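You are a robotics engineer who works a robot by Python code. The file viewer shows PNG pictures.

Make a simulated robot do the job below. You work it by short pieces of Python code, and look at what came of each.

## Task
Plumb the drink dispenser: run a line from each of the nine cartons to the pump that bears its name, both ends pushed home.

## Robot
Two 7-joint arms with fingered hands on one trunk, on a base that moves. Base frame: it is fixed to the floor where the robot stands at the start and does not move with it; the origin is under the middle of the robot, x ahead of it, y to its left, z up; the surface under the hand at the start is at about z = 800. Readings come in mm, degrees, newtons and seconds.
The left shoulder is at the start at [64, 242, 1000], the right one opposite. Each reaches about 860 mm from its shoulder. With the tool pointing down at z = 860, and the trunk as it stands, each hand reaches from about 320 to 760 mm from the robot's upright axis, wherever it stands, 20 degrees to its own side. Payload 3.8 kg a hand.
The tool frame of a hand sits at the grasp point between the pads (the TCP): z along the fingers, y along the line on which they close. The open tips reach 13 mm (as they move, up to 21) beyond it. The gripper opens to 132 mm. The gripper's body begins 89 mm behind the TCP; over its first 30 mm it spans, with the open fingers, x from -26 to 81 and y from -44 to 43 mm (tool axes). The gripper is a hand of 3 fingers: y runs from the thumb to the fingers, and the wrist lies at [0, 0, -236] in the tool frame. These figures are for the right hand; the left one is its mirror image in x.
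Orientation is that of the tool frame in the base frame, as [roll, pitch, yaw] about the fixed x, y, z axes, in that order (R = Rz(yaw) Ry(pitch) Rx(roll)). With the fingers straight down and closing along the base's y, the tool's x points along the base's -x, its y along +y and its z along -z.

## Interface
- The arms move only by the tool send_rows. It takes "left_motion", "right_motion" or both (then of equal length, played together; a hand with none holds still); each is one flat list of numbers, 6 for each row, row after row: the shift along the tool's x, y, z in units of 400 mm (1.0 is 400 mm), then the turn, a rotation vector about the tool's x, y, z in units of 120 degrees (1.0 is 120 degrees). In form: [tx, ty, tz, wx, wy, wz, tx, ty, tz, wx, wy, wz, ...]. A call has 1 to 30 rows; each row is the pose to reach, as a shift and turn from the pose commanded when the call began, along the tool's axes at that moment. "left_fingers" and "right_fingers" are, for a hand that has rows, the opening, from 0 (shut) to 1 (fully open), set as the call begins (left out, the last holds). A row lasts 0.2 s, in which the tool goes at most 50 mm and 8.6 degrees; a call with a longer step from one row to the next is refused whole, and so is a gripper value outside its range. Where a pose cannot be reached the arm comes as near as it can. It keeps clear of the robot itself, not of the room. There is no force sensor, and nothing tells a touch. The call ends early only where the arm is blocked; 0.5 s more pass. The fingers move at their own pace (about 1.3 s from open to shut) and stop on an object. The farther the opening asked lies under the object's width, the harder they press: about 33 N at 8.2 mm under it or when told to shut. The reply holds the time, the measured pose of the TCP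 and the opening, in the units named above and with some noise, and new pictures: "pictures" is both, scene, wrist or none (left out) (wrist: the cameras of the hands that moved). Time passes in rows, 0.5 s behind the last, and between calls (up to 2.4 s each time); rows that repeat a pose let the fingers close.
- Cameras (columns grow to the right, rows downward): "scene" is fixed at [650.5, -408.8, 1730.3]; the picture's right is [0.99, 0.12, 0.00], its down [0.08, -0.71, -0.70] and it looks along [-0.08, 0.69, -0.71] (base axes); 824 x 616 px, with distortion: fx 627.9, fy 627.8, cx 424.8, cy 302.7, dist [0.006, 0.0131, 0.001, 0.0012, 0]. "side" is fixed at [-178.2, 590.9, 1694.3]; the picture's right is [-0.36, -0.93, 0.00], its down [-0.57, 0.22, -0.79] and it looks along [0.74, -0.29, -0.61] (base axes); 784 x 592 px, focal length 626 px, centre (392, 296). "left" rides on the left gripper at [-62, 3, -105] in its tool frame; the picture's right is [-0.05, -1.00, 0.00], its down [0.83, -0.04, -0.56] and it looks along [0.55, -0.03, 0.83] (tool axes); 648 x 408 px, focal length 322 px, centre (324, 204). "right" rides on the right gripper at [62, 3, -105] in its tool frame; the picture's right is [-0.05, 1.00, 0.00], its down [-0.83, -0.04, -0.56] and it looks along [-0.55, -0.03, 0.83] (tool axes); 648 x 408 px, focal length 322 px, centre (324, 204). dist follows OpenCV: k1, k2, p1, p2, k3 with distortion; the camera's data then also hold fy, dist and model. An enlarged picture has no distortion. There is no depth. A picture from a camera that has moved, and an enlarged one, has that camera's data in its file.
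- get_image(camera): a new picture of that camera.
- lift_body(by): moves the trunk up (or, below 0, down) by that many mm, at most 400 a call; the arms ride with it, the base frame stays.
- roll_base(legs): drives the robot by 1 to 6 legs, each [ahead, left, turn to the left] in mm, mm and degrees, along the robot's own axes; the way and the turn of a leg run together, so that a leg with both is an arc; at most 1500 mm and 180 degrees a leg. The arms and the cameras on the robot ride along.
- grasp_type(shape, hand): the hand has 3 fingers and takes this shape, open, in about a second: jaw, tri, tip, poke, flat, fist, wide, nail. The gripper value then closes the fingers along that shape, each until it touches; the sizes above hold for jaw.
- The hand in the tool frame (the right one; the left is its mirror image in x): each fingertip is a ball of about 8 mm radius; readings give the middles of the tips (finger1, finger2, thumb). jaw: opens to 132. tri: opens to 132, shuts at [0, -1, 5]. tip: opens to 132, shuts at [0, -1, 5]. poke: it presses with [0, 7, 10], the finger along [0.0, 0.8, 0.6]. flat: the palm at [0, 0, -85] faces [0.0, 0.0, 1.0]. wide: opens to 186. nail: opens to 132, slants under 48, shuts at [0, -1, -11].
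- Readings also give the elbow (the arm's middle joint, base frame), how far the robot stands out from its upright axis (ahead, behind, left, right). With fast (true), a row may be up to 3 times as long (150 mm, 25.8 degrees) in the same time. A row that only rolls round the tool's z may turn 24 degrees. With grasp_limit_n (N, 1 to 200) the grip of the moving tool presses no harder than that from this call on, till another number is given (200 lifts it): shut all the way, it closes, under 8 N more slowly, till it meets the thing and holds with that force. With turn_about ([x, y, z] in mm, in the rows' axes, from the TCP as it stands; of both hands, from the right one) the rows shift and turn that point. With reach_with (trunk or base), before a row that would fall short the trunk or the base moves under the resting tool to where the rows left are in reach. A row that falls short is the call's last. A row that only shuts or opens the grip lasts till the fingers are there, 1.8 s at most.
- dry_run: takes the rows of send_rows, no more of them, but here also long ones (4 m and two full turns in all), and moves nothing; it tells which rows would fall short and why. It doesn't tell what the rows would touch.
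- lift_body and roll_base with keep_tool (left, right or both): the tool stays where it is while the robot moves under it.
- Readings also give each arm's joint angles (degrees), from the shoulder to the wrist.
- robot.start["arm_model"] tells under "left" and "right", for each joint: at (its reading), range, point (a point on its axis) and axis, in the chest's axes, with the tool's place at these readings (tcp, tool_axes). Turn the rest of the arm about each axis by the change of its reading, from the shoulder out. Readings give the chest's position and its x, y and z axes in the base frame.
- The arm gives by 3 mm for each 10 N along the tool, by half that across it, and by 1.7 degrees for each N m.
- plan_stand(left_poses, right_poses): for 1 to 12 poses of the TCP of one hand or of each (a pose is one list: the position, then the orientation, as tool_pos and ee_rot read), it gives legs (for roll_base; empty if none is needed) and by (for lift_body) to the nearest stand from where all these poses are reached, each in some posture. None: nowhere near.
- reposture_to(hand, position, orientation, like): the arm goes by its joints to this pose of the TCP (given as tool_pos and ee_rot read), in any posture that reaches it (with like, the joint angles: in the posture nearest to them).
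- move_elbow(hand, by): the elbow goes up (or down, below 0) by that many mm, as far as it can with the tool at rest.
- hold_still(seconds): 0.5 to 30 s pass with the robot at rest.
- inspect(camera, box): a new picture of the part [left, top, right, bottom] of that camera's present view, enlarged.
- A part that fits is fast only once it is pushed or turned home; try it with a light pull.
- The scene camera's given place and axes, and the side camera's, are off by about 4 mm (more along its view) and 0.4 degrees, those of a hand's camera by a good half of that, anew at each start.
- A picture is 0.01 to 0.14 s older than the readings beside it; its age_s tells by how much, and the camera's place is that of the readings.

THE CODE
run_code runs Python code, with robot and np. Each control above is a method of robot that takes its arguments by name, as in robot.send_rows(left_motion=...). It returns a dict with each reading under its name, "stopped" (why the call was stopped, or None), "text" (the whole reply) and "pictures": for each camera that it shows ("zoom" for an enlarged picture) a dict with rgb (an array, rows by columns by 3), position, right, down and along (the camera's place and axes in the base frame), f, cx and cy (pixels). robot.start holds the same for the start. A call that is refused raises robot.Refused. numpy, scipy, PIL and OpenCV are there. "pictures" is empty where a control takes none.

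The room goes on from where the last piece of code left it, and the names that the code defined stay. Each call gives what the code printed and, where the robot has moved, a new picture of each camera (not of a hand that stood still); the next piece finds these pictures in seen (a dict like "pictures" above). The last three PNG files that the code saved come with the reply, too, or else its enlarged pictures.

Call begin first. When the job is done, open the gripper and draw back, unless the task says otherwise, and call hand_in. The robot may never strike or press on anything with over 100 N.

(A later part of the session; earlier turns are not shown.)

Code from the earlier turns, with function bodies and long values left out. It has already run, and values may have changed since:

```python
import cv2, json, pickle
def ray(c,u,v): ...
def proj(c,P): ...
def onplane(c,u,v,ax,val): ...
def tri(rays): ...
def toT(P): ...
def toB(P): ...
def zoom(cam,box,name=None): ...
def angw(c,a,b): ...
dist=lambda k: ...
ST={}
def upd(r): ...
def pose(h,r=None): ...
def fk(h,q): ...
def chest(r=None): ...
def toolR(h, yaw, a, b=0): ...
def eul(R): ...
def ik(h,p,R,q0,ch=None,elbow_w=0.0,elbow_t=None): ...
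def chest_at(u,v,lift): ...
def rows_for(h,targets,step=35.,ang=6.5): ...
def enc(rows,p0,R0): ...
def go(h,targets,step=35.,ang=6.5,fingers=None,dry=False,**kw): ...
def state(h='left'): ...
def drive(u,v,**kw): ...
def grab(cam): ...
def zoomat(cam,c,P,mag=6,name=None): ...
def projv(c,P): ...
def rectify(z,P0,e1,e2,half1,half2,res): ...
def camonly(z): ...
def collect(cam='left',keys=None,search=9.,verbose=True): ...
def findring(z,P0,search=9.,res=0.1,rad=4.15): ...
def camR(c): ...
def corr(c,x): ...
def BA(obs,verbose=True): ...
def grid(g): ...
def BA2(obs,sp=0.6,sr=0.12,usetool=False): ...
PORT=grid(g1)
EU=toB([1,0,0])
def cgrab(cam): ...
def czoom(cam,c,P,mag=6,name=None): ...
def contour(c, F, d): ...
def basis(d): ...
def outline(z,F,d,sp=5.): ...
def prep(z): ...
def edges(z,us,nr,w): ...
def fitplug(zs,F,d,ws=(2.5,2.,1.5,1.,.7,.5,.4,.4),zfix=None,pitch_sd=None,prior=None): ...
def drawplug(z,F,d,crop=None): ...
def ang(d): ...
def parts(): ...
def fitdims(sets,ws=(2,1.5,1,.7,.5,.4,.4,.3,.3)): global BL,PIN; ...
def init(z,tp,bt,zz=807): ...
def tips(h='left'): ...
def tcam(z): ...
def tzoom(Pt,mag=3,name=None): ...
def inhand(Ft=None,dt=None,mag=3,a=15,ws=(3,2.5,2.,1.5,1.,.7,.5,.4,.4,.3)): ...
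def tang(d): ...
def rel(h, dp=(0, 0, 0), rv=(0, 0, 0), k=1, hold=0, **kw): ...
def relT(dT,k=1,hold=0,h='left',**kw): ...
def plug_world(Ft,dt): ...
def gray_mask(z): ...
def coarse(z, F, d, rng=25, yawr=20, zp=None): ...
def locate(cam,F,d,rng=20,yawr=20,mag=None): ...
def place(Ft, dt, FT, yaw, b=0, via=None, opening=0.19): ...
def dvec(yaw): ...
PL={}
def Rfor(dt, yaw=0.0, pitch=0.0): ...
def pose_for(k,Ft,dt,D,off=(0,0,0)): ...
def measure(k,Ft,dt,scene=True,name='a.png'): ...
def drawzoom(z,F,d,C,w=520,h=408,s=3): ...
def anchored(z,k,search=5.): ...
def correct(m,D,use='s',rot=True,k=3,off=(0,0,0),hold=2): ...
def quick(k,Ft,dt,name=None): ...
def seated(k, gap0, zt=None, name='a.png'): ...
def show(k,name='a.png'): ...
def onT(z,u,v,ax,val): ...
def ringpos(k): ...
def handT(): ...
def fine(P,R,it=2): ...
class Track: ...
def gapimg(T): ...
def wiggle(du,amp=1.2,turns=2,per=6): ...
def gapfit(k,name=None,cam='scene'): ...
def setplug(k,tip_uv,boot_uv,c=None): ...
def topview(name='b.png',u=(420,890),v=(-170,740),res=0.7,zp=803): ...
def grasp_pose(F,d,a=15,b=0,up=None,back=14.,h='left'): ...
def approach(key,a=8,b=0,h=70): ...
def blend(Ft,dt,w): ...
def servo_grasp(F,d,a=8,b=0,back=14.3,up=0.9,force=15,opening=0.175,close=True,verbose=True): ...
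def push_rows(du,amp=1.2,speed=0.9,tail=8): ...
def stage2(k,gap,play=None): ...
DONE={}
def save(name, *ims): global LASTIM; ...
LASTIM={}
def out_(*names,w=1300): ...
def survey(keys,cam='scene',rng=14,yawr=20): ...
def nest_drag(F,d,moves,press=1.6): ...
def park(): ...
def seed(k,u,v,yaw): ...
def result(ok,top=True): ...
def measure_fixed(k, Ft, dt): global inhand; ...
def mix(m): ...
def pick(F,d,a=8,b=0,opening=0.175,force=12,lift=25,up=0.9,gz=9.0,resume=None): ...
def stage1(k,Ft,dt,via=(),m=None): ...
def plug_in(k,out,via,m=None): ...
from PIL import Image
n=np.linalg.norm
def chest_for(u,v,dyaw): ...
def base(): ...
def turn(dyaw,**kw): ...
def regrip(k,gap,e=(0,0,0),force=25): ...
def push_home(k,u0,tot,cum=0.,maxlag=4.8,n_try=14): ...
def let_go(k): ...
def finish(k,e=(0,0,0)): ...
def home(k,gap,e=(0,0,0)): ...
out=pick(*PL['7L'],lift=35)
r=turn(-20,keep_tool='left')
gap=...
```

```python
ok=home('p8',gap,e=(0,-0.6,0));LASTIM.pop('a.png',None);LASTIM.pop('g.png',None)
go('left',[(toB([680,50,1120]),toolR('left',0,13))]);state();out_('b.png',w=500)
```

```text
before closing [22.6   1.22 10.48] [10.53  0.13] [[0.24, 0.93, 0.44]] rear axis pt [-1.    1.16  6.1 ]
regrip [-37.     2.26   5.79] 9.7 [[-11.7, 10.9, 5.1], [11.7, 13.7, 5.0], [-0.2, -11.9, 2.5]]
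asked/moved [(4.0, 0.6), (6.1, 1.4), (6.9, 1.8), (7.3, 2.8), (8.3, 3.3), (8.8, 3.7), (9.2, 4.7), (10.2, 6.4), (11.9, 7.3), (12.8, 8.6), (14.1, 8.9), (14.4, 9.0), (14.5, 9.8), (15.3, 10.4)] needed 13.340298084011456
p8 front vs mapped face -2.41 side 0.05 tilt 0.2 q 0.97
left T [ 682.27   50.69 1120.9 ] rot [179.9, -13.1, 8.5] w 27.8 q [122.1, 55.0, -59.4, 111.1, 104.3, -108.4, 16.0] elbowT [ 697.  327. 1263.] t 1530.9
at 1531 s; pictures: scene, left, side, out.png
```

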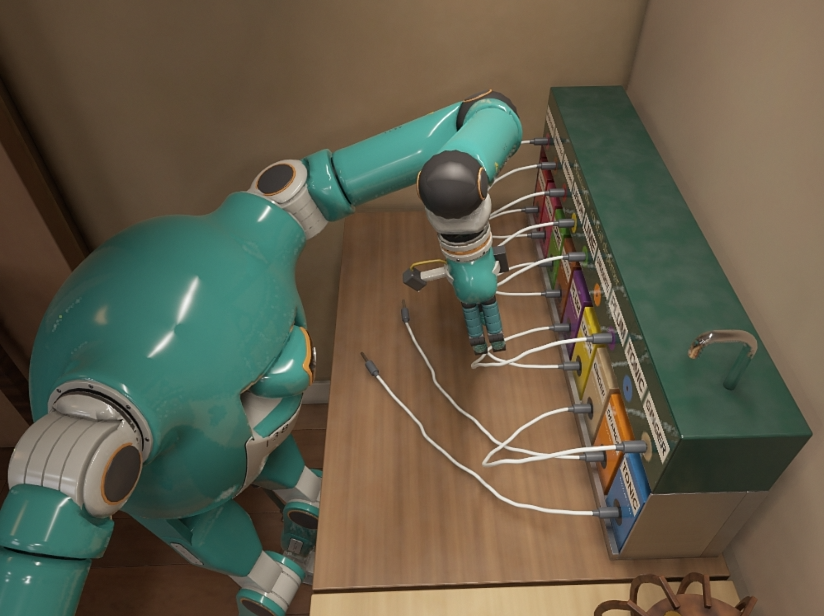

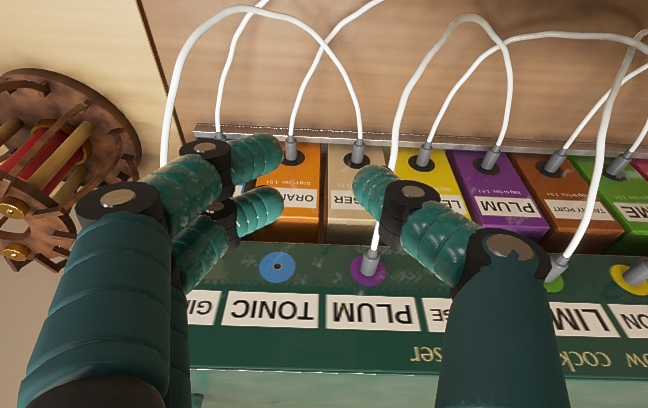

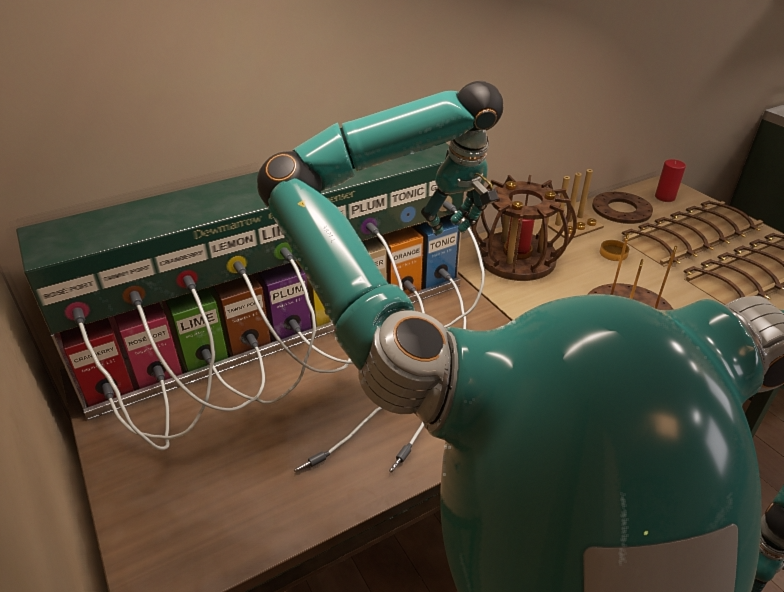

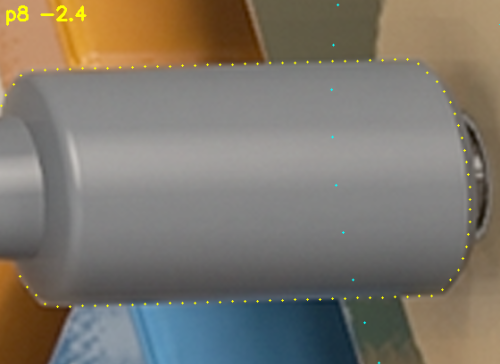

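```python
def regrip(k,gap,e=(0,0,0),force=25):
    R2=toolR('left',0,13);mid=R2@np.array([0,0,4.3]);P=PORT[k]+toB([-gap-24.3,0.6,-0.3])-mid-toB(e)
    p,R=pose('left')
    if n(p-P)>30:
        if go('left',[(P+toB([-10,0,40]),R2),(P+toB([-2,0,12]),R2)],fingers=0.17,step=20) is None: return
    else: rel('left',hold=3,left_fingers=0.17)
    fine(P,R2,it=3)
    for it in range(3):
        rel('left',hold=2)
        p,R=handT();Ft,dt,q,z=inhand(R.T@(PORT[k]-EU*gap-p),R.T@EU,mag=2.7);G=Ft-14*dt;dz=(P-p)[2];print('before closing G',G,q,'dz',round(dz,1))
        dy=G[1]+0.7 if q[0][1]>0.6 else 0.
        if (abs(dy)<0.5 and abs(dz)<0.7) or it==2: break
        relT([0,-np.clip(dy,-2,2)*0.8,np.clip(dz,-2,2)*0.8],k=1,hold=1)
    i1=drawplug(z,Ft,dt)
    rel('left',hold=6,left_fingers=0.0,grasp_limit_n=force);u0=toT(handT()[0]-PORT[k]);print('regrip',u0,ST['left_width'],ST['left_fingertips'])
    p,R=handT();Ft,dt,q,z=inhand(R.T@(PORT[k]-EU*gap-p),R.T@EU,mag=2.7);save('c.png',i1[:,100:550],drawplug(z,Ft,dt)[:,100:550])
    return u0 if ST['left_width']>6 else None
def home(k,gap,e=(0,0,0)):
    u0=regrip(k,gap,e=e)
    if u0 is None: return
    adv=push_home(k,u0,gap+(1.8 if k[0]=='c' else 0)+1.0,n_try=22);let_go(k);return True
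go('left',[(toB([770,-70,1110]),toolR('left',0,13))])
ok=home('p8',2.4);out_('b.png','c.png',w=900)
```

```text
before closing G [ 9.16 -0.    5.37] [[0.12, 0.79, 0.88]] dz 0.8
before closing G [ 9.1  -0.02  5.37] [[0.13, 0.77, 0.88]] dz 0.8
before closing G [ 8.85 -1.05  6.08] [[0.07, 0.82, 0.83]] dz -1.2
regrip [-26.68   0.5    5.1 ] 10.5 [[-12.3, 10.2, 5.5], [12.6, 12.9, 5.2], [-0.3, -12.9, 3.5]]
asked/moved [(4.0, 0.2), (5.7, 1.8), (7.3, 2.7), (8.2, 2.8)] needed 3.4
p8 front vs mapped face 0.25 side 0.15 tilt -0.2 q 0.91
at 1556 s; pictures: scene, left, side, out.png
```

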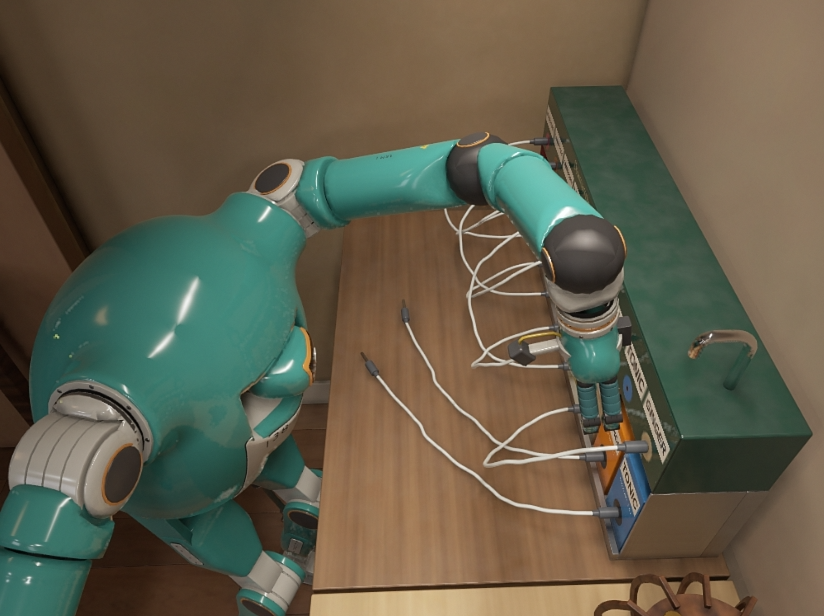

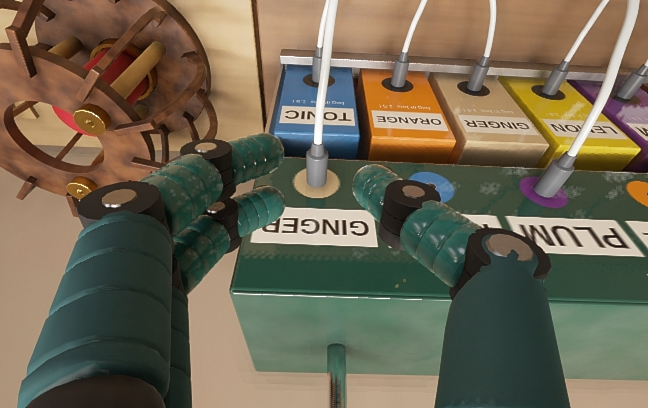

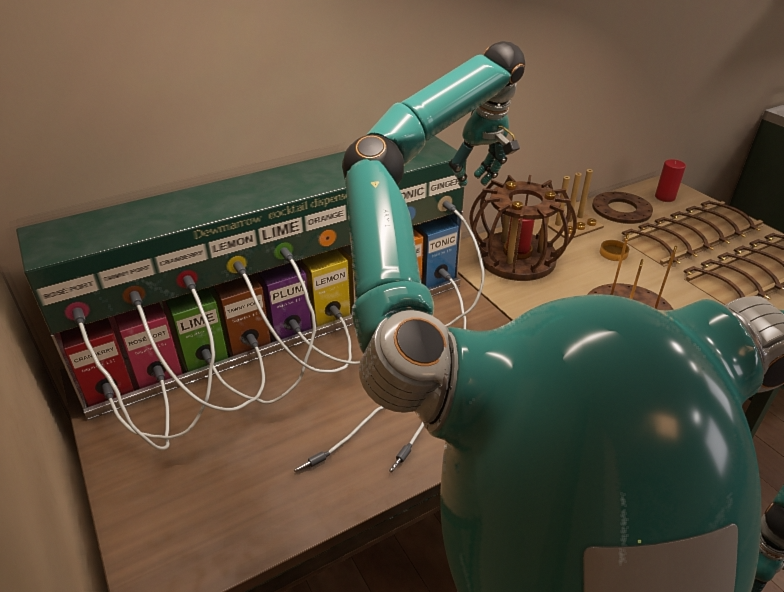

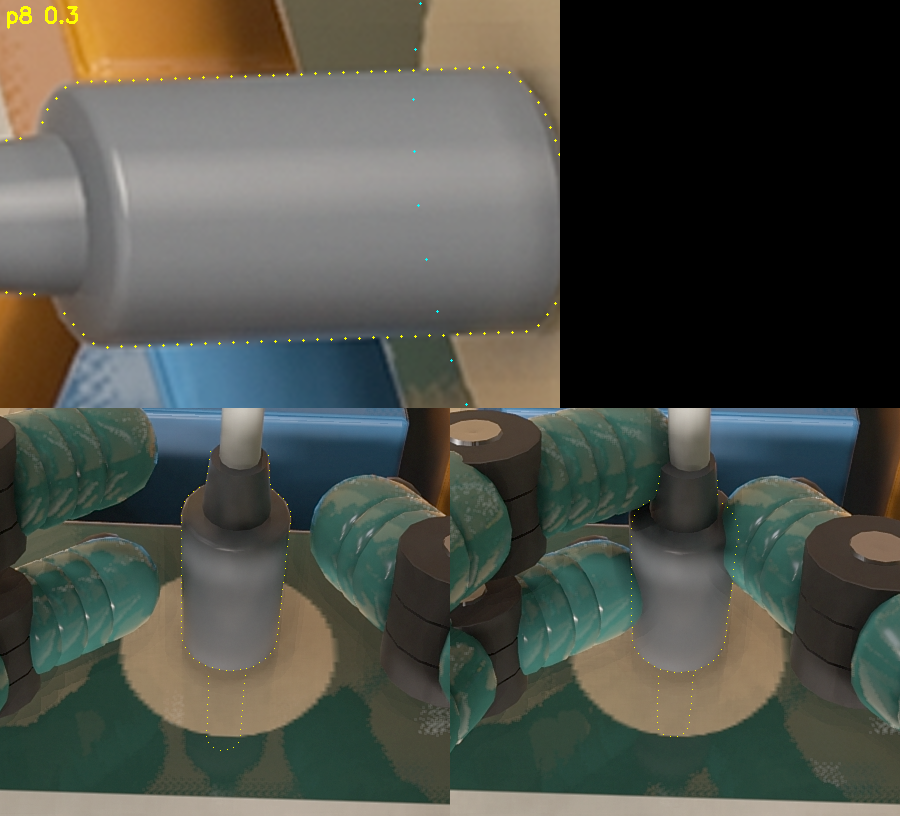

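```python
go('left',[(toB([680,50,1120]),toolR('left',0,13))]);r=turn(0);r=drive(222,113);state()
go('left',[(toB([600,330,1090]),toolR('left',40,12))],fingers=0.175)
print(survey(['8L','9L']))
pg,Rg=grasp_pose(*PL['8L'],8,0,back=14)
VIA=[(toB([575,340,900]),toolR('left',85,9)),(toB([590,280,985]),toolR('left',60,9)),(toB([640,225,1045]),toolR('left',30,9)),(toB([700,205,1062]),toolR('left',8,9)),(toB([765,199,1050]),toolR('left',0,9))]
r=go('left',[(toB([570,360,1000]),toolR('left',75,11)),(pg+toB([-10,0,70]),Rg),(pg,Rg)]+VIA+[(PORT['p5']+toB([-20,0,4]),toolR('left',0,6))],dry=True)
out=None
if 'every row' in r['text']:
    go('left',[(toB([570,360,1000]),toolR('left',75,11))]);approach('8L');out=pick(*PL['8L'],lift=35);state()
    if out: go('left',VIA[:3],step=20,ang=6);state()
    out_('c.png',w=900)
```

```text
None
base T [255. 109.] dyaw 0.3
base T [222.29 114.15] 8.9 stands out [454.0, 280.0, 420.0, 592.0]
left T [ 642.94  205.07 1122.9 ] rot [179.9, -12.9, 29.6] w 27.1 q [122.8, 54.7, -59.6, 110.7, 104.9, -108.4, 16.7] elbowT [ 561.  473. 1263.] t 1562.7
8L [568.1 393.5] [94.5 -0.4] [[0.87, 0.77, 1.0]]
9L [497.5 256.3] [118.5  -0.2] [[0.96, 0.65, 1.0]]
True
every row is in reach
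left fingertips at the last pose, as now bent (base frame): [[810.0, 304.0, 1028.0], [834.0, 307.0, 1031.0], [815.0, 346.0, 1031.0]]
hover [568.45 392.1  807.44] 807.8 [94.55 -0.17] [[0.75, 0.9, 0.96]]
low [568.68 392.45 808.13] 808.6 [94.56 -0.33] [[0.74, 0.89, 0.96]] last step [-0.74 -1.01 -4.22]
at [11.83  0.67  9.94] [8.29 0.21] [[0.75, 0.91, 0.96]] G [-2.03  0.62  7.92]
lifted [11.12 -1.26  9.35] [ 8.45 -1.98] [[0.83, 0.43, 1.0]] G [-2.72 -0.77  7.29] 10.7
left T [568.72 377.56 858.9 ] rot [-179.6, -8.0, 103.2] w 10.7 q [90.5, 81.5, -78.8, 135.6, 83.9, -84.0, 80.1] elbowT [ 475.  615. 1170.] t 1576.1
left T [ 641.04  225.99 1046.6 ] rot [179.9, -9.1, 38.2] w 10.6 q [115.2, 58.5, -64.6, 117.2, 101.7, -101.2, 24.9] elbowT [ 560.  498. 1230.] t 1579.4
at 1579 s; pictures: scene, right, left, side, out.png
```

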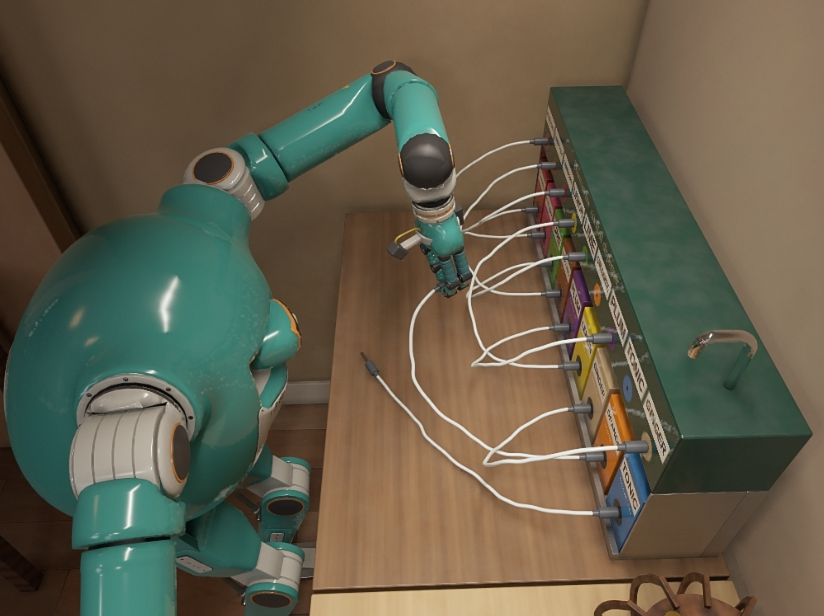

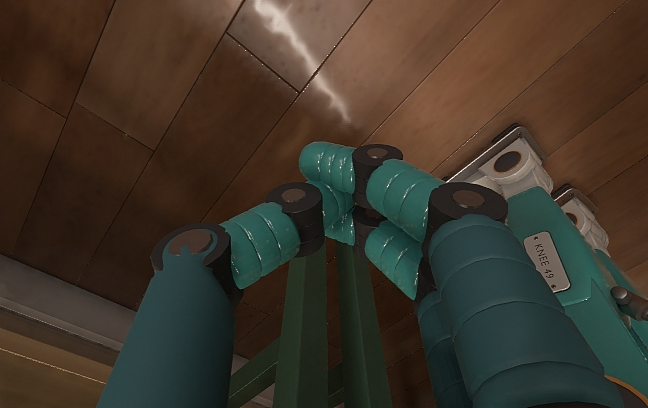

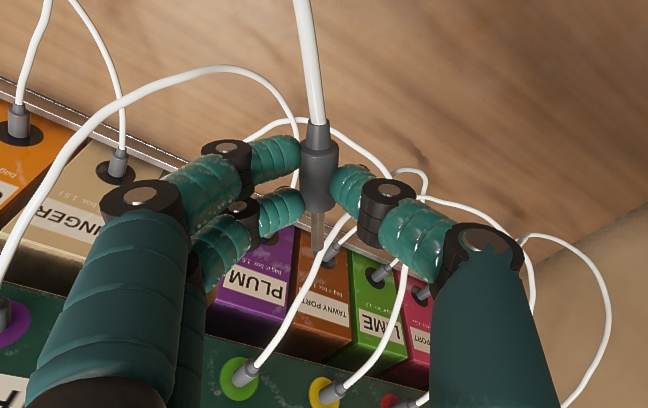

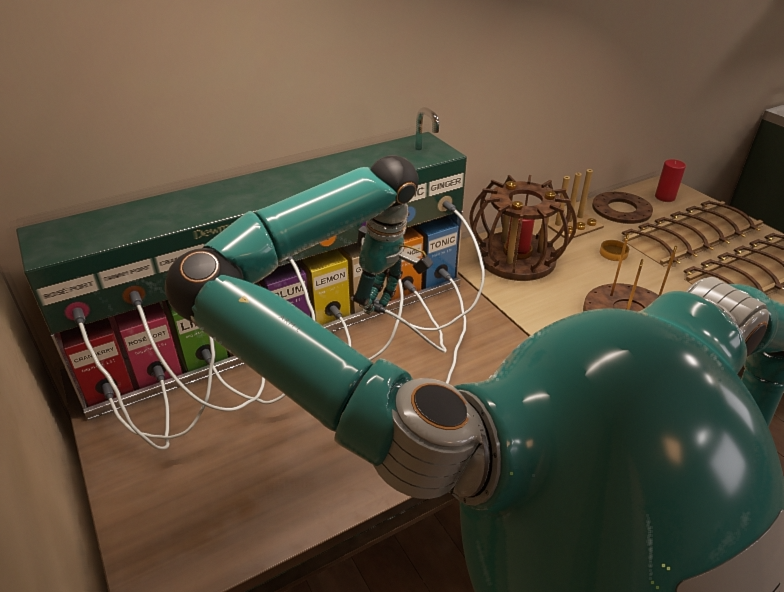

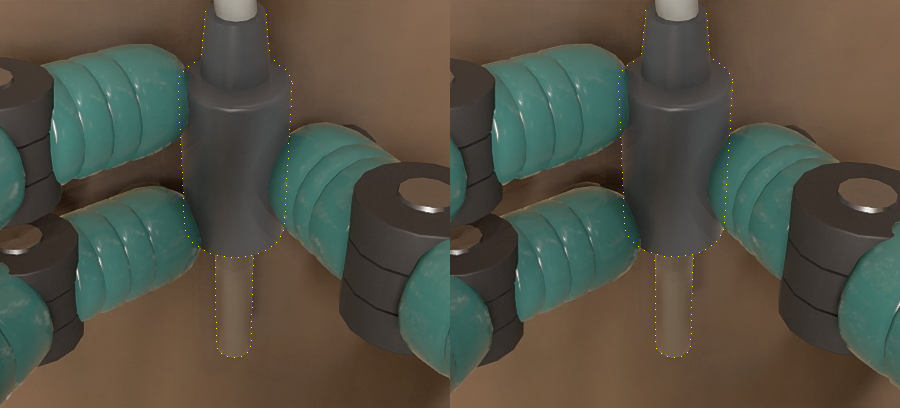

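```python
gap=stage1('p5',*out,via=VIA[3:]);state()
if gap is not None: gap=finish('p5');print(gap)
out_(*[k for k in('a.png','g.png') if k in LASTIM],w=1100)
```

```text
p5 wrist [-25.1    0.04  -0.33] ang [-0.09  1.56] ring (0.5, 1.0) q [1.0, 0.35, 0.72] e [ 0.38 -0.34  0.56] | scene [-24.32   0.03  -0.99] lam 1.02 gap 0.07 ring (1, 1) sq 0.55
  grip [11.1  -1.2   9.16] [ 7.01 -1.79] was [11.12 -1.26  9.35] [ 8.45 -1.98]
p5 wrist [-12.35   0.42   0.72] ang [0.32 0.2 ] ring (0.46, 1.0) q [0.89, 0.37, 0.72] e [-0.47  0.29 -0.58] | scene [-12.24   0.42   0.62] lam 0.15 gap 0.58 ring (1, 1) sq 0.58
entered? [ 3.77  0.35 -0.84] shift in hand [0.58 0.04 0.71] [0.44 0.06]
stage 1 depth [17.26 -0.25 -1.08]
left T [ 852.85  198.12 1038.5 ] rot [-179.9, -6.8, 7.0] w 10.6 q [114.6, 36.6, -67.1, 57.2, 88.5, -97.9, -46.2] elbowT [ 603.  390. 1207.] t 1590.1
p5 front vs mapped face -12.79 side 0.36 tilt -0.6 q 0.77
12.791411684852871
at 1594 s; pictures: scene, left, side, out.png
```

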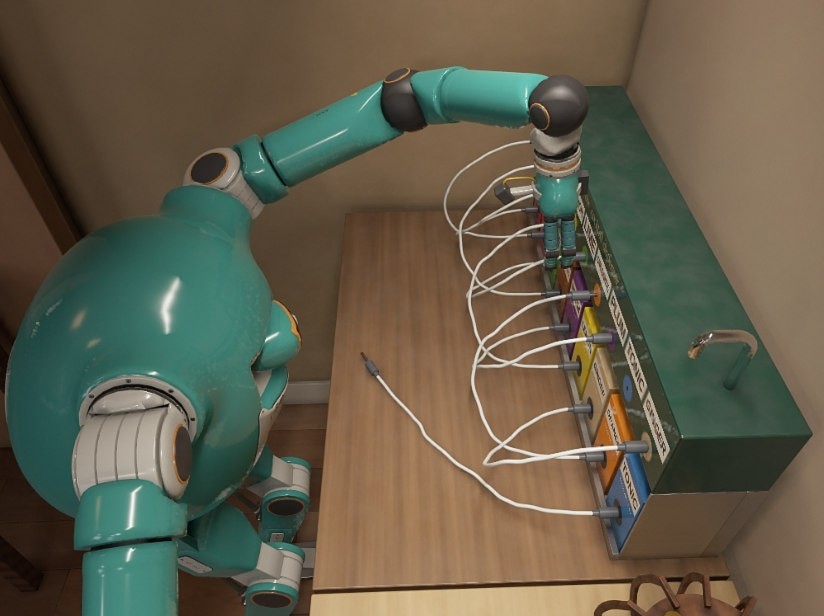

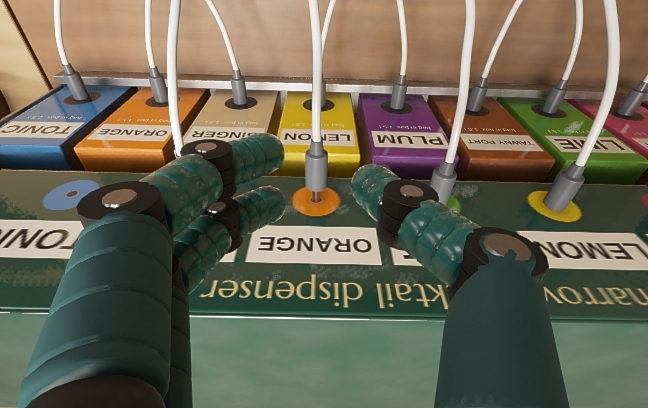

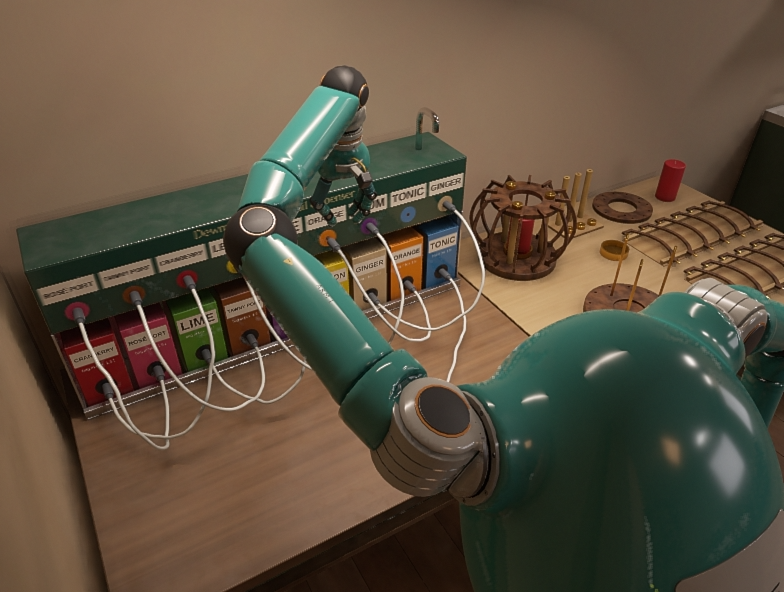

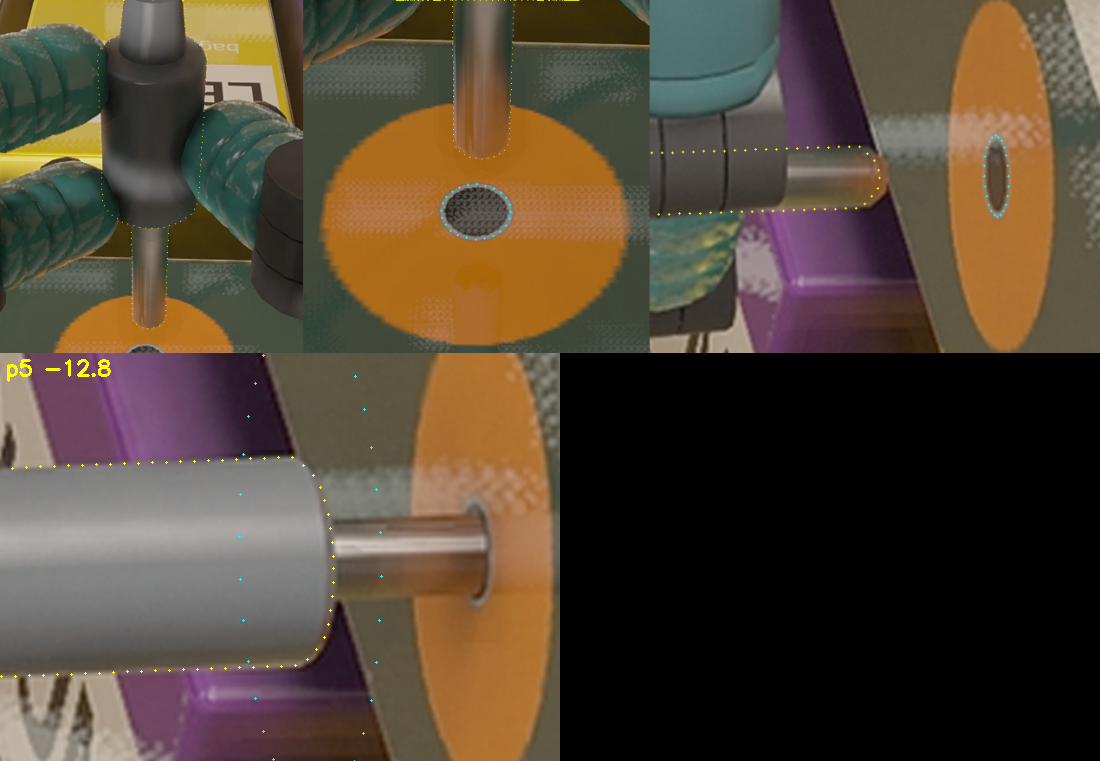

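```python
ok=home('p5',gap);LASTIM.pop('a.png',None);LASTIM.pop('g.png',None)
go('left',[(toB([660,230,1110]),toolR('left',20,13))]);state();out_('b.png',w=500)
```

```text
before closing G [9.22 1.84 6.98] [[0.3, 0.89, 0.39]] dz -0.3
before closing G [ 9.16 -0.23  6.89] [[0.34, 0.86, 0.58]] dz -0.0
regrip [-37.98  -0.25   3.91] 9.6 [[-12.1, 10.0, 4.9], [12.1, 13.1, 5.3], [0.2, -12.7, 3.6]]
asked/moved [(4.0, 2.4), (7.9, 4.3), (9.8, 7.2), (12.7, 10.0), (15.5, 12.2), (17.7, 14.0), (19.5, 14.7), (20.2, 14.8)] needed 13.791411684852871
p5 front vs mapped face 0.22 side -0.06 tilt 0.1 q 0.84
left T [ 659.07  229.54 1108.2 ] rot [-179.9, -12.9, 28.7] w 28.4 q [121.3, 59.1, -62.2, 111.3, 103.3, -105.8, 11.1] elbowT [ 558.  495. 1260.] t 1627.5
at 1628 s; pictures: scene, left, side, out.png
```

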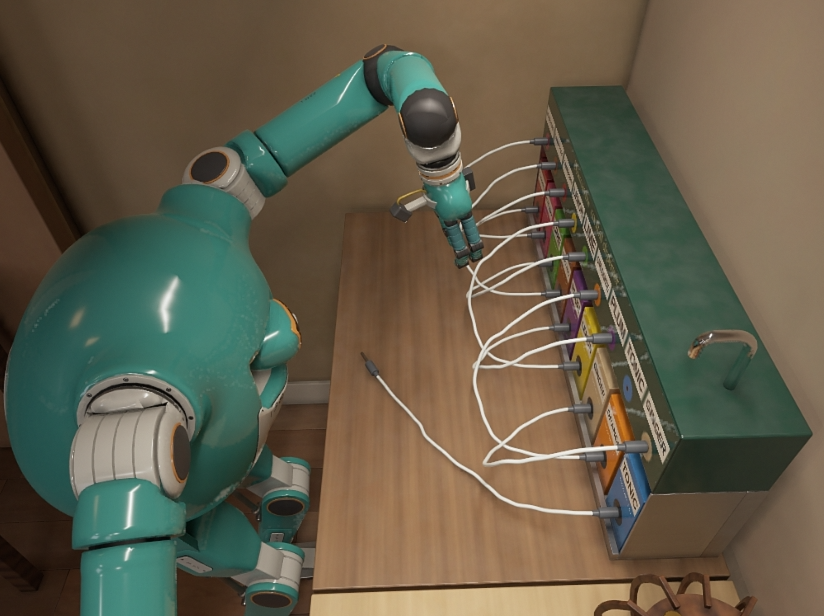

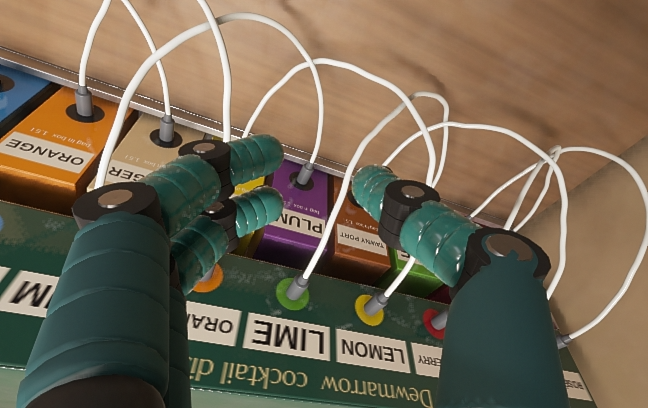

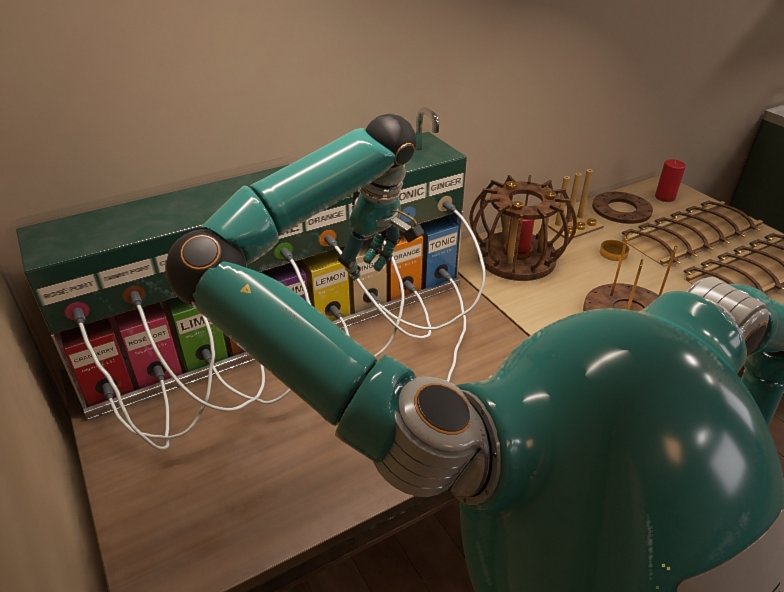

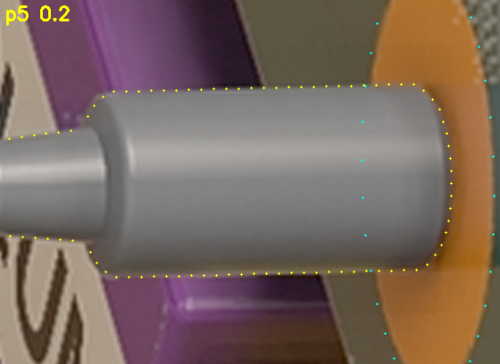

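```python
r=drive(170,113);state()
print(survey(['9L']))
pg,Rg=grasp_pose(*PL['9L'],8,0,back=14)
VIA=[(toB([535,200,895]),toolR('left',105,9)),(toB([575,150,975]),toolR('left',75,9)),(toB([620,100,1040]),toolR('left',42,9)),(toB([655,60,1062]),toolR('left',20,9))]
A=[(toB([540,240,1020]),toolR('left',70,11)),(toB([500,235,930]),toolR('left',108,9))]
r=go('left',A+[(pg+toB([-10,0,70]),Rg),(pg,Rg)]+VIA,dry=True)
out=None
if 'every row' in r['text']:
    go('left',A,fingers=0.175);approach('9L');out=pick(*PL['9L'],lift=35);state()
    if out: go('left',VIA,step=20,ang=6);state()
    out_('c.png',w=900)
```

```text
base T [175.35 112.02] 9.1 stands out [472.0, 280.0, 443.0, 592.0]
left T [ 609.5   229.43 1108.3 ] rot [-179.9, -12.8, 28.6] w 28.4 q [121.3, 59.1, -62.2, 111.2, 103.3, -105.8, 10.9] elbowT [ 502.  494. 1260.] t 1631.0
9L [497.6 256.3] [118.5  -0.2] [[0.95, 0.66, 1.0]]
True
every row is in reach
left fingertips at the last pose, as now bent (base frame): [[637.0, 132.0, 1055.0], [659.0, 142.0, 1059.0], [627.0, 175.0, 1058.0]]
hover [498.18 255.34 807.58] 808.5 [118.62  -0.19] [[0.95, 0.89, 1.0]]
low [498.1  254.3  808.17] 808.8 [118.61  -0.56] [[0.85, 0.89, 1.0]] last step [-0.24  0.63 -2.42]
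at [12.22 -0.63  9.7 ] [ 8.39 -0.03] [[0.86, 0.88, 1.0]] G [-1.63 -0.62  7.66]
lifted [12.53 -2.24  9.76] [ 8.3  -3.83] [[1.0, 0.52, 1.0]] G [-1.29 -1.3   7.74] 10.8
left T [506.67 242.3  857.4 ] rot [179.9, -7.8, 127.2] w 10.8 q [105.0, 56.5, -87.5, 129.6, 90.4, -82.4, 123.4] elbowT [ 520.  502. 1166.] t 1643.9
left T [ 655.15   58.62 1061.7 ] rot [-179.6, -9.1, 28.5] w 10.9 q [124.5, 29.0, -71.3, 80.7, 97.1, -99.6, 9.0] elbowT [ 543.  332. 1248.] t 1648.4
at 1648 s; pictures: scene, right, left, side, out.png
```

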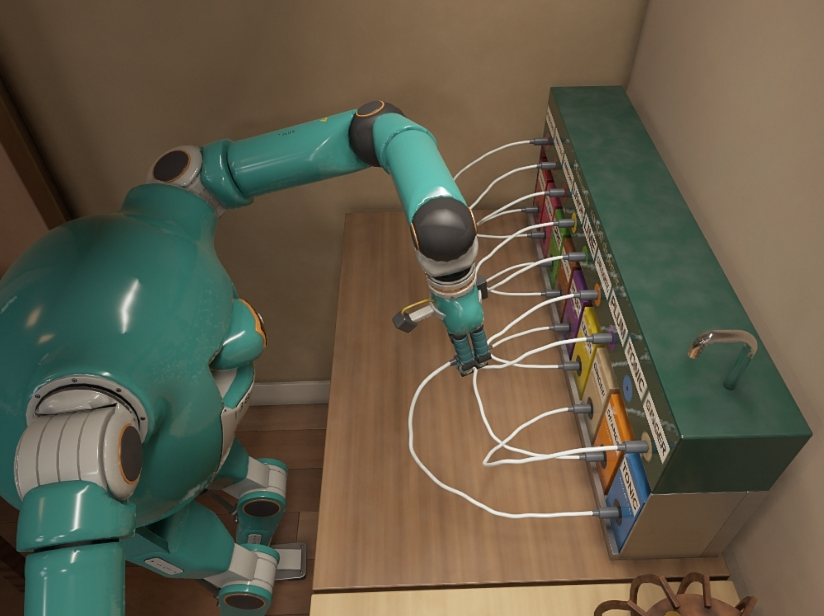

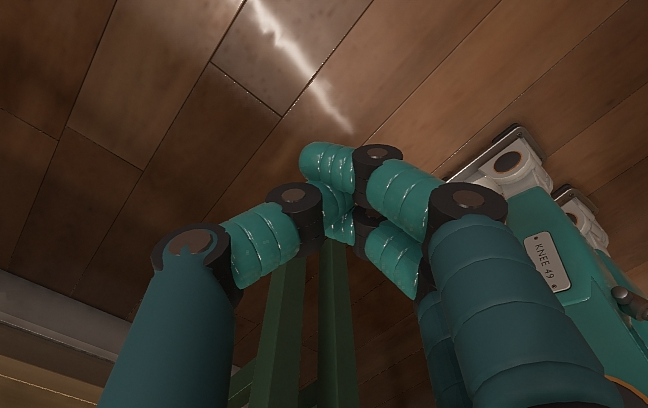

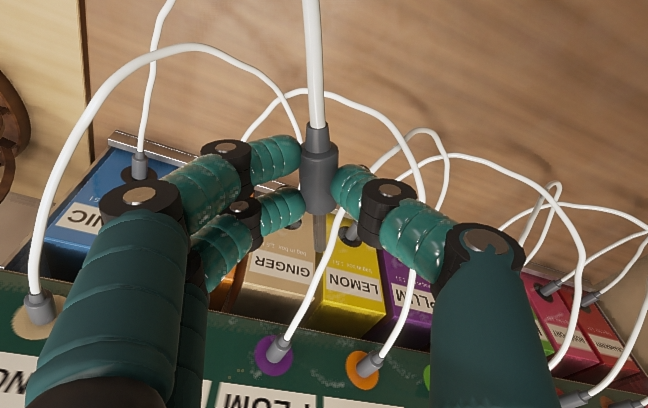

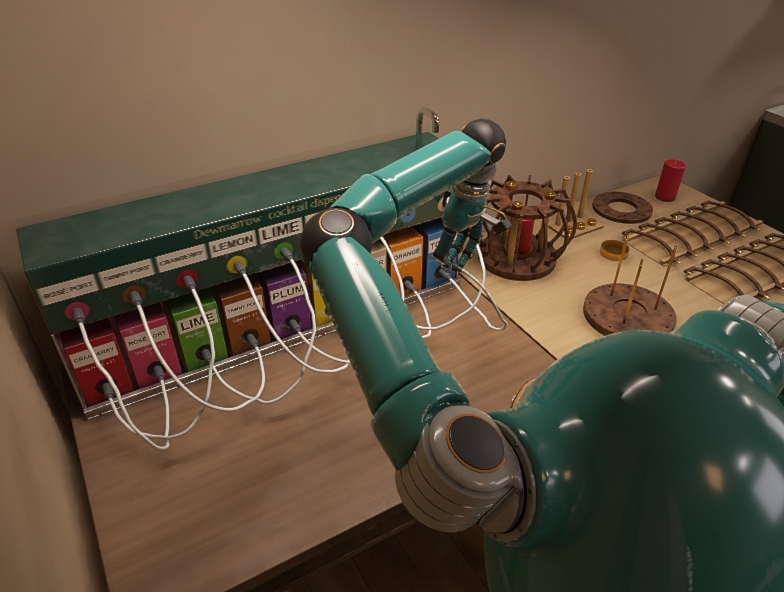

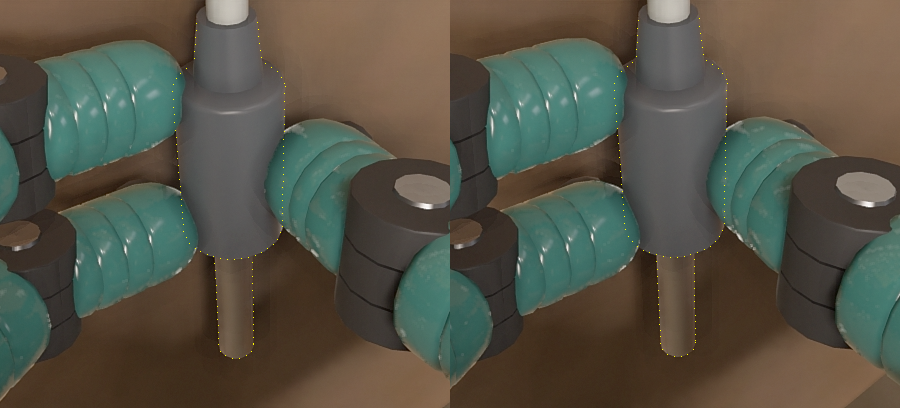

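```python
gap=None
r=drive(253,113,keep_tool='left')
if not r['stopped']:
    r=turn(-15,keep_tool='left');state()
    if not r['stopped']:
        gap=stage1('p7',*out,via=[(toB([705,25,1064]),toolR('left',6,9)),(toB([770,15,1050]),toolR('left',0,9))]);state()
        if gap is not None: gap=finish('p7');print(gap)
        out_(*[k for k in('a.png','g.png') if k in LASTIM],w=1100)
```

```text
base T [249.89 116.06] 9.1 stands out [448.0, 280.0, 308.0, 593.0]
None
base T [252. 116.] dyaw -15.3
left T [ 655.72   59.04 1060.7 ] rot [-179.6, -8.9, 28.7] w 10.9 q [121.3, 49.1, -68.3, 111.3, 104.6, -101.0, 35.5] elbowT [ 680.  340. 1256.] t 1655.9
p7 wrist [-23.76  -0.97   1.01] ang [-0.48  0.34] ring (0.47, 1.0) q [0.85, 0.31, 0.71] e [ 0.3  -0.24  0.43] | scene [-23.59  -0.97   0.87] lam 0.22 gap 0.06 ring (1, 1) sq 0.38
  grip [11.9  -1.81  8.99] [ 8.3  -3.31] was [12.53 -2.24  9.76] [ 8.3  -3.83]
p7 wrist [-13.66  -0.39   1.15] ang [-0.16 -0.21] ring (0.48, 1.0) q [0.85, 0.37, 0.75] e [-0.55 -1.06 -0.69] | scene [-13.66  -0.39   1.15] lam 0.00 gap 0.26 ring (1, 1) sq 0.24
entered? [5.22 1.58 0.17] shift in hand [ 0.5  -0.1   1.17] [2.48 0.05]
stage 1 depth [17.09  0.59  0.96]
left T [ 850.52   13.6  1039.9 ] rot [-179.8, -7.9, 5.2] w 11.2 q [117.0, 37.5, -71.4, 64.5, 91.2, -97.0, -25.7] elbowT [ 687.  275. 1216.] t 1664.4
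p7 front vs mapped face -11.95 side 0.35 tilt -0.7 q 0.88
11.952159536049333
at 1668 s; pictures: scene, right, left, side, out.png
```

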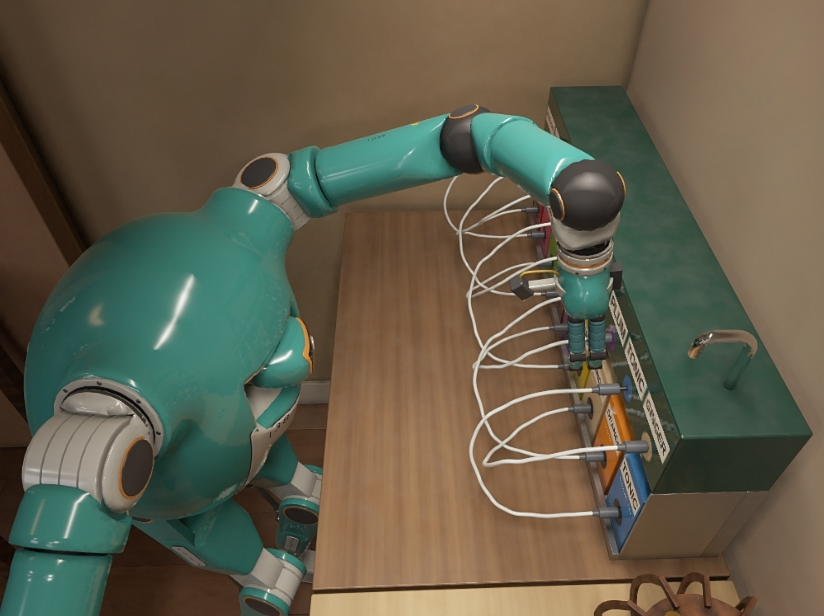

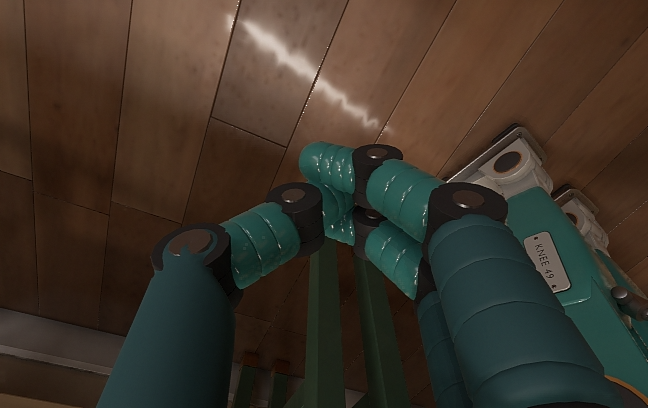

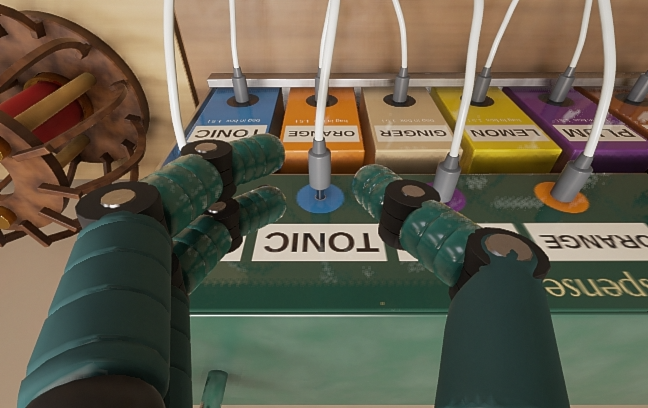

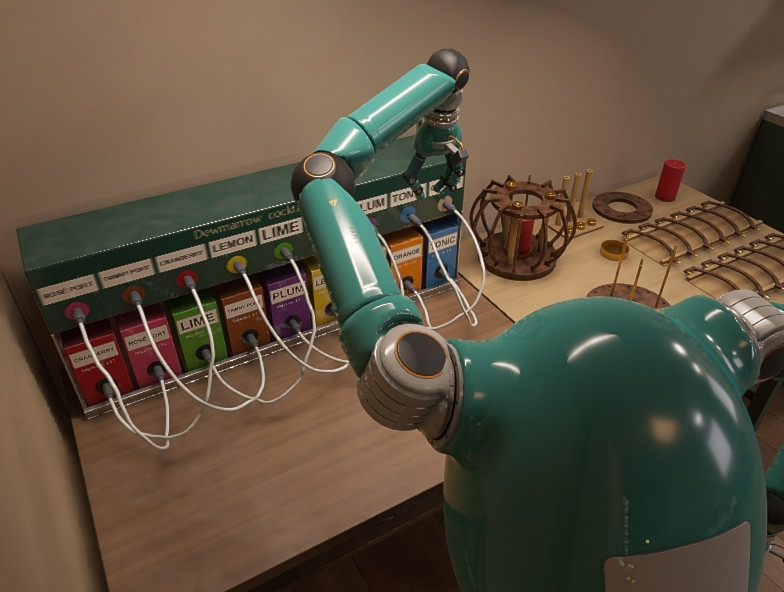

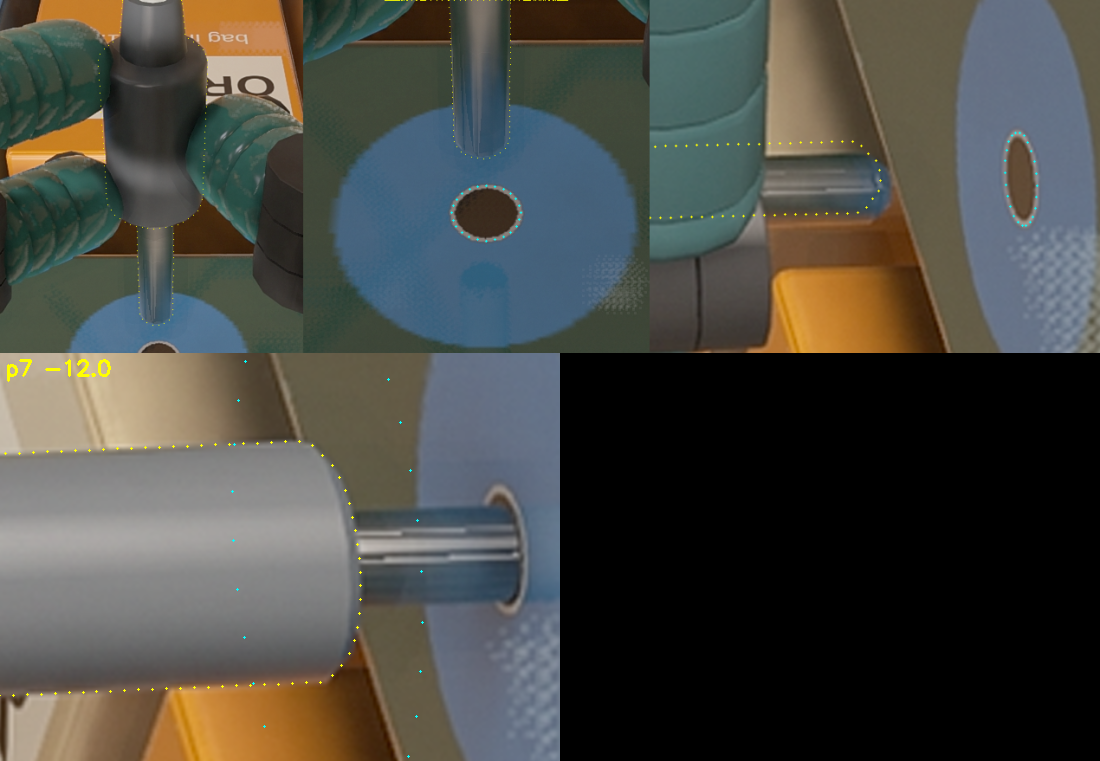

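```python
ok=home('p7',gap);LASTIM.pop('a.png',None);LASTIM.pop('g.png',None)
go('left',[(toB([660,100,1120]),toolR('left',0,13))]);r=turn(0);r=drive(130,113);state()
def check_all():
    ims=[]
    for k in [a+str(i) for a in 'pc' for i in range(9)]:
        g,im,z=gapfit2(k,g0s=(0.,2.5,5.,8.,12.));DONE[k]=g
        c0=projv(z,PORT[k]-EU*12);mmpx=((PORT[k]-z['position'])@z['along'])/z['f'];s=mmpx*5.2
        M=np.array([[s,0,150-s*c0[0]],[0,s,110-s*c0[1]]]);t=cv2.warpAffine(z['rgb'],M,(300,220),flags=cv2.INTER_CUBIC);t=np.clip(255*(t/255.)**0.8,0,255).astype(np.uint8)
        cv2.putText(t,'%s %.1f'%(k,g),(4,18),0,0.6,(255,255,0),2);ims.append(t)
    Image.fromarray(np.vstack([np.hstack(ims[i:i+5]+[np.zeros_like(ims[0])]*(5-len(ims[i:j]))) if False else np.hstack(ims[i:j]+[np.zeros_like(ims[0])]*(5-(j-i))) for i,j in((0,5),(5,9),(9,14),(14,18))])).save('all.png')
check_all()
```

```text
before closing G [9.5  1.02 6.5 ] [[0.27, 0.87, 0.44]] dz -0.3
before closing G [ 9.46 -0.08  6.38] [[0.32, 0.85, 0.41]] dz 0.8
before closing G [ 9.33 -1.03  7.39] [[0.26, 0.84, 0.44]] dz -0.8
regrip [-37.56   0.43   4.68] 10.0 [[-12.2, 9.3, 4.5], [11.9, 13.9, 5.1], [-0.7, -12.0, 4.0]]
asked/moved [(4.0, 0.4), (5.9, 1.2), (6.7, 1.7), (7.2, 2.2), (7.7, 2.5), (8.0, 3.0), (8.5, 3.2)] needed 12.952159536049333
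p7 front vs mapped face -10.32 side 0.33 tilt -0.6 q 0.84
None
base T [249. 114.] dyaw 0.0
base T [136.24 111.54] 8.8 stands out [432.0, 280.0, 436.0, 591.0]
left T [ 530.96  210.22 1120.  ] rot [-179.9, -13.0, 24.0] w 27.3 q [121.7, 57.5, -58.9, 115.7, 106.4, -106.7, 13.6] elbowT [ 465.  482. 1268.] t 1701.8
p0 front vs mapped face 0.15 side -0.13 tilt -0.1 q 1.00
p1 front vs mapped face 0.24 side -0.06 tilt 0.3 q 0.98
p2 front vs mapped face 0.36 side -0.01 tilt -0.2 q 0.96
p3 front vs mapped face 0.26 side 0.13 tilt -0.6 q 0.90
p4 front vs mapped face 0.34 side 0.03 tilt 0.0 q 0.85
p5 front vs mapped face 0.22 side -0.06 tilt 0.1 q 0.84
p6 front vs mapped face 0.22 side 0.02 tilt -0.0 q 0.87
p7 front vs mapped face -10.32 side 0.34 tilt -0.6 q 0.86
p8 front vs mapped face -0.08 side 0.16 tilt -0.2 q 0.95
c0 front vs mapped face 1.65 side -0.07 tilt -0.4 q 0.95
c1 front vs mapped face 1.46 side -0.37 tilt -0.4 q 0.87
c2 front vs mapped face 1.65 side 0.10 tilt -0.8 q 0.70
c3 front vs mapped face 1.68 side -0.10 tilt 0.1 q 0.91
c4 front vs mapped face 1.67 side -0.25 tilt 0.0 q 0.91
c5 front vs mapped face 1.64 side 0.61 tilt 0.0 q 0.92
c6 front vs mapped face 1.60 side 0.32 tilt -0.5 q 0.86
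c7 front vs mapped face 1.70 side -0.36 tilt -0.8 q 0.98
c8 front vs mapped face 1.59 side 1.03 tilt -0.8 q 1.00
at 1707 s; pictures: scene, right, left, side, all.png
```

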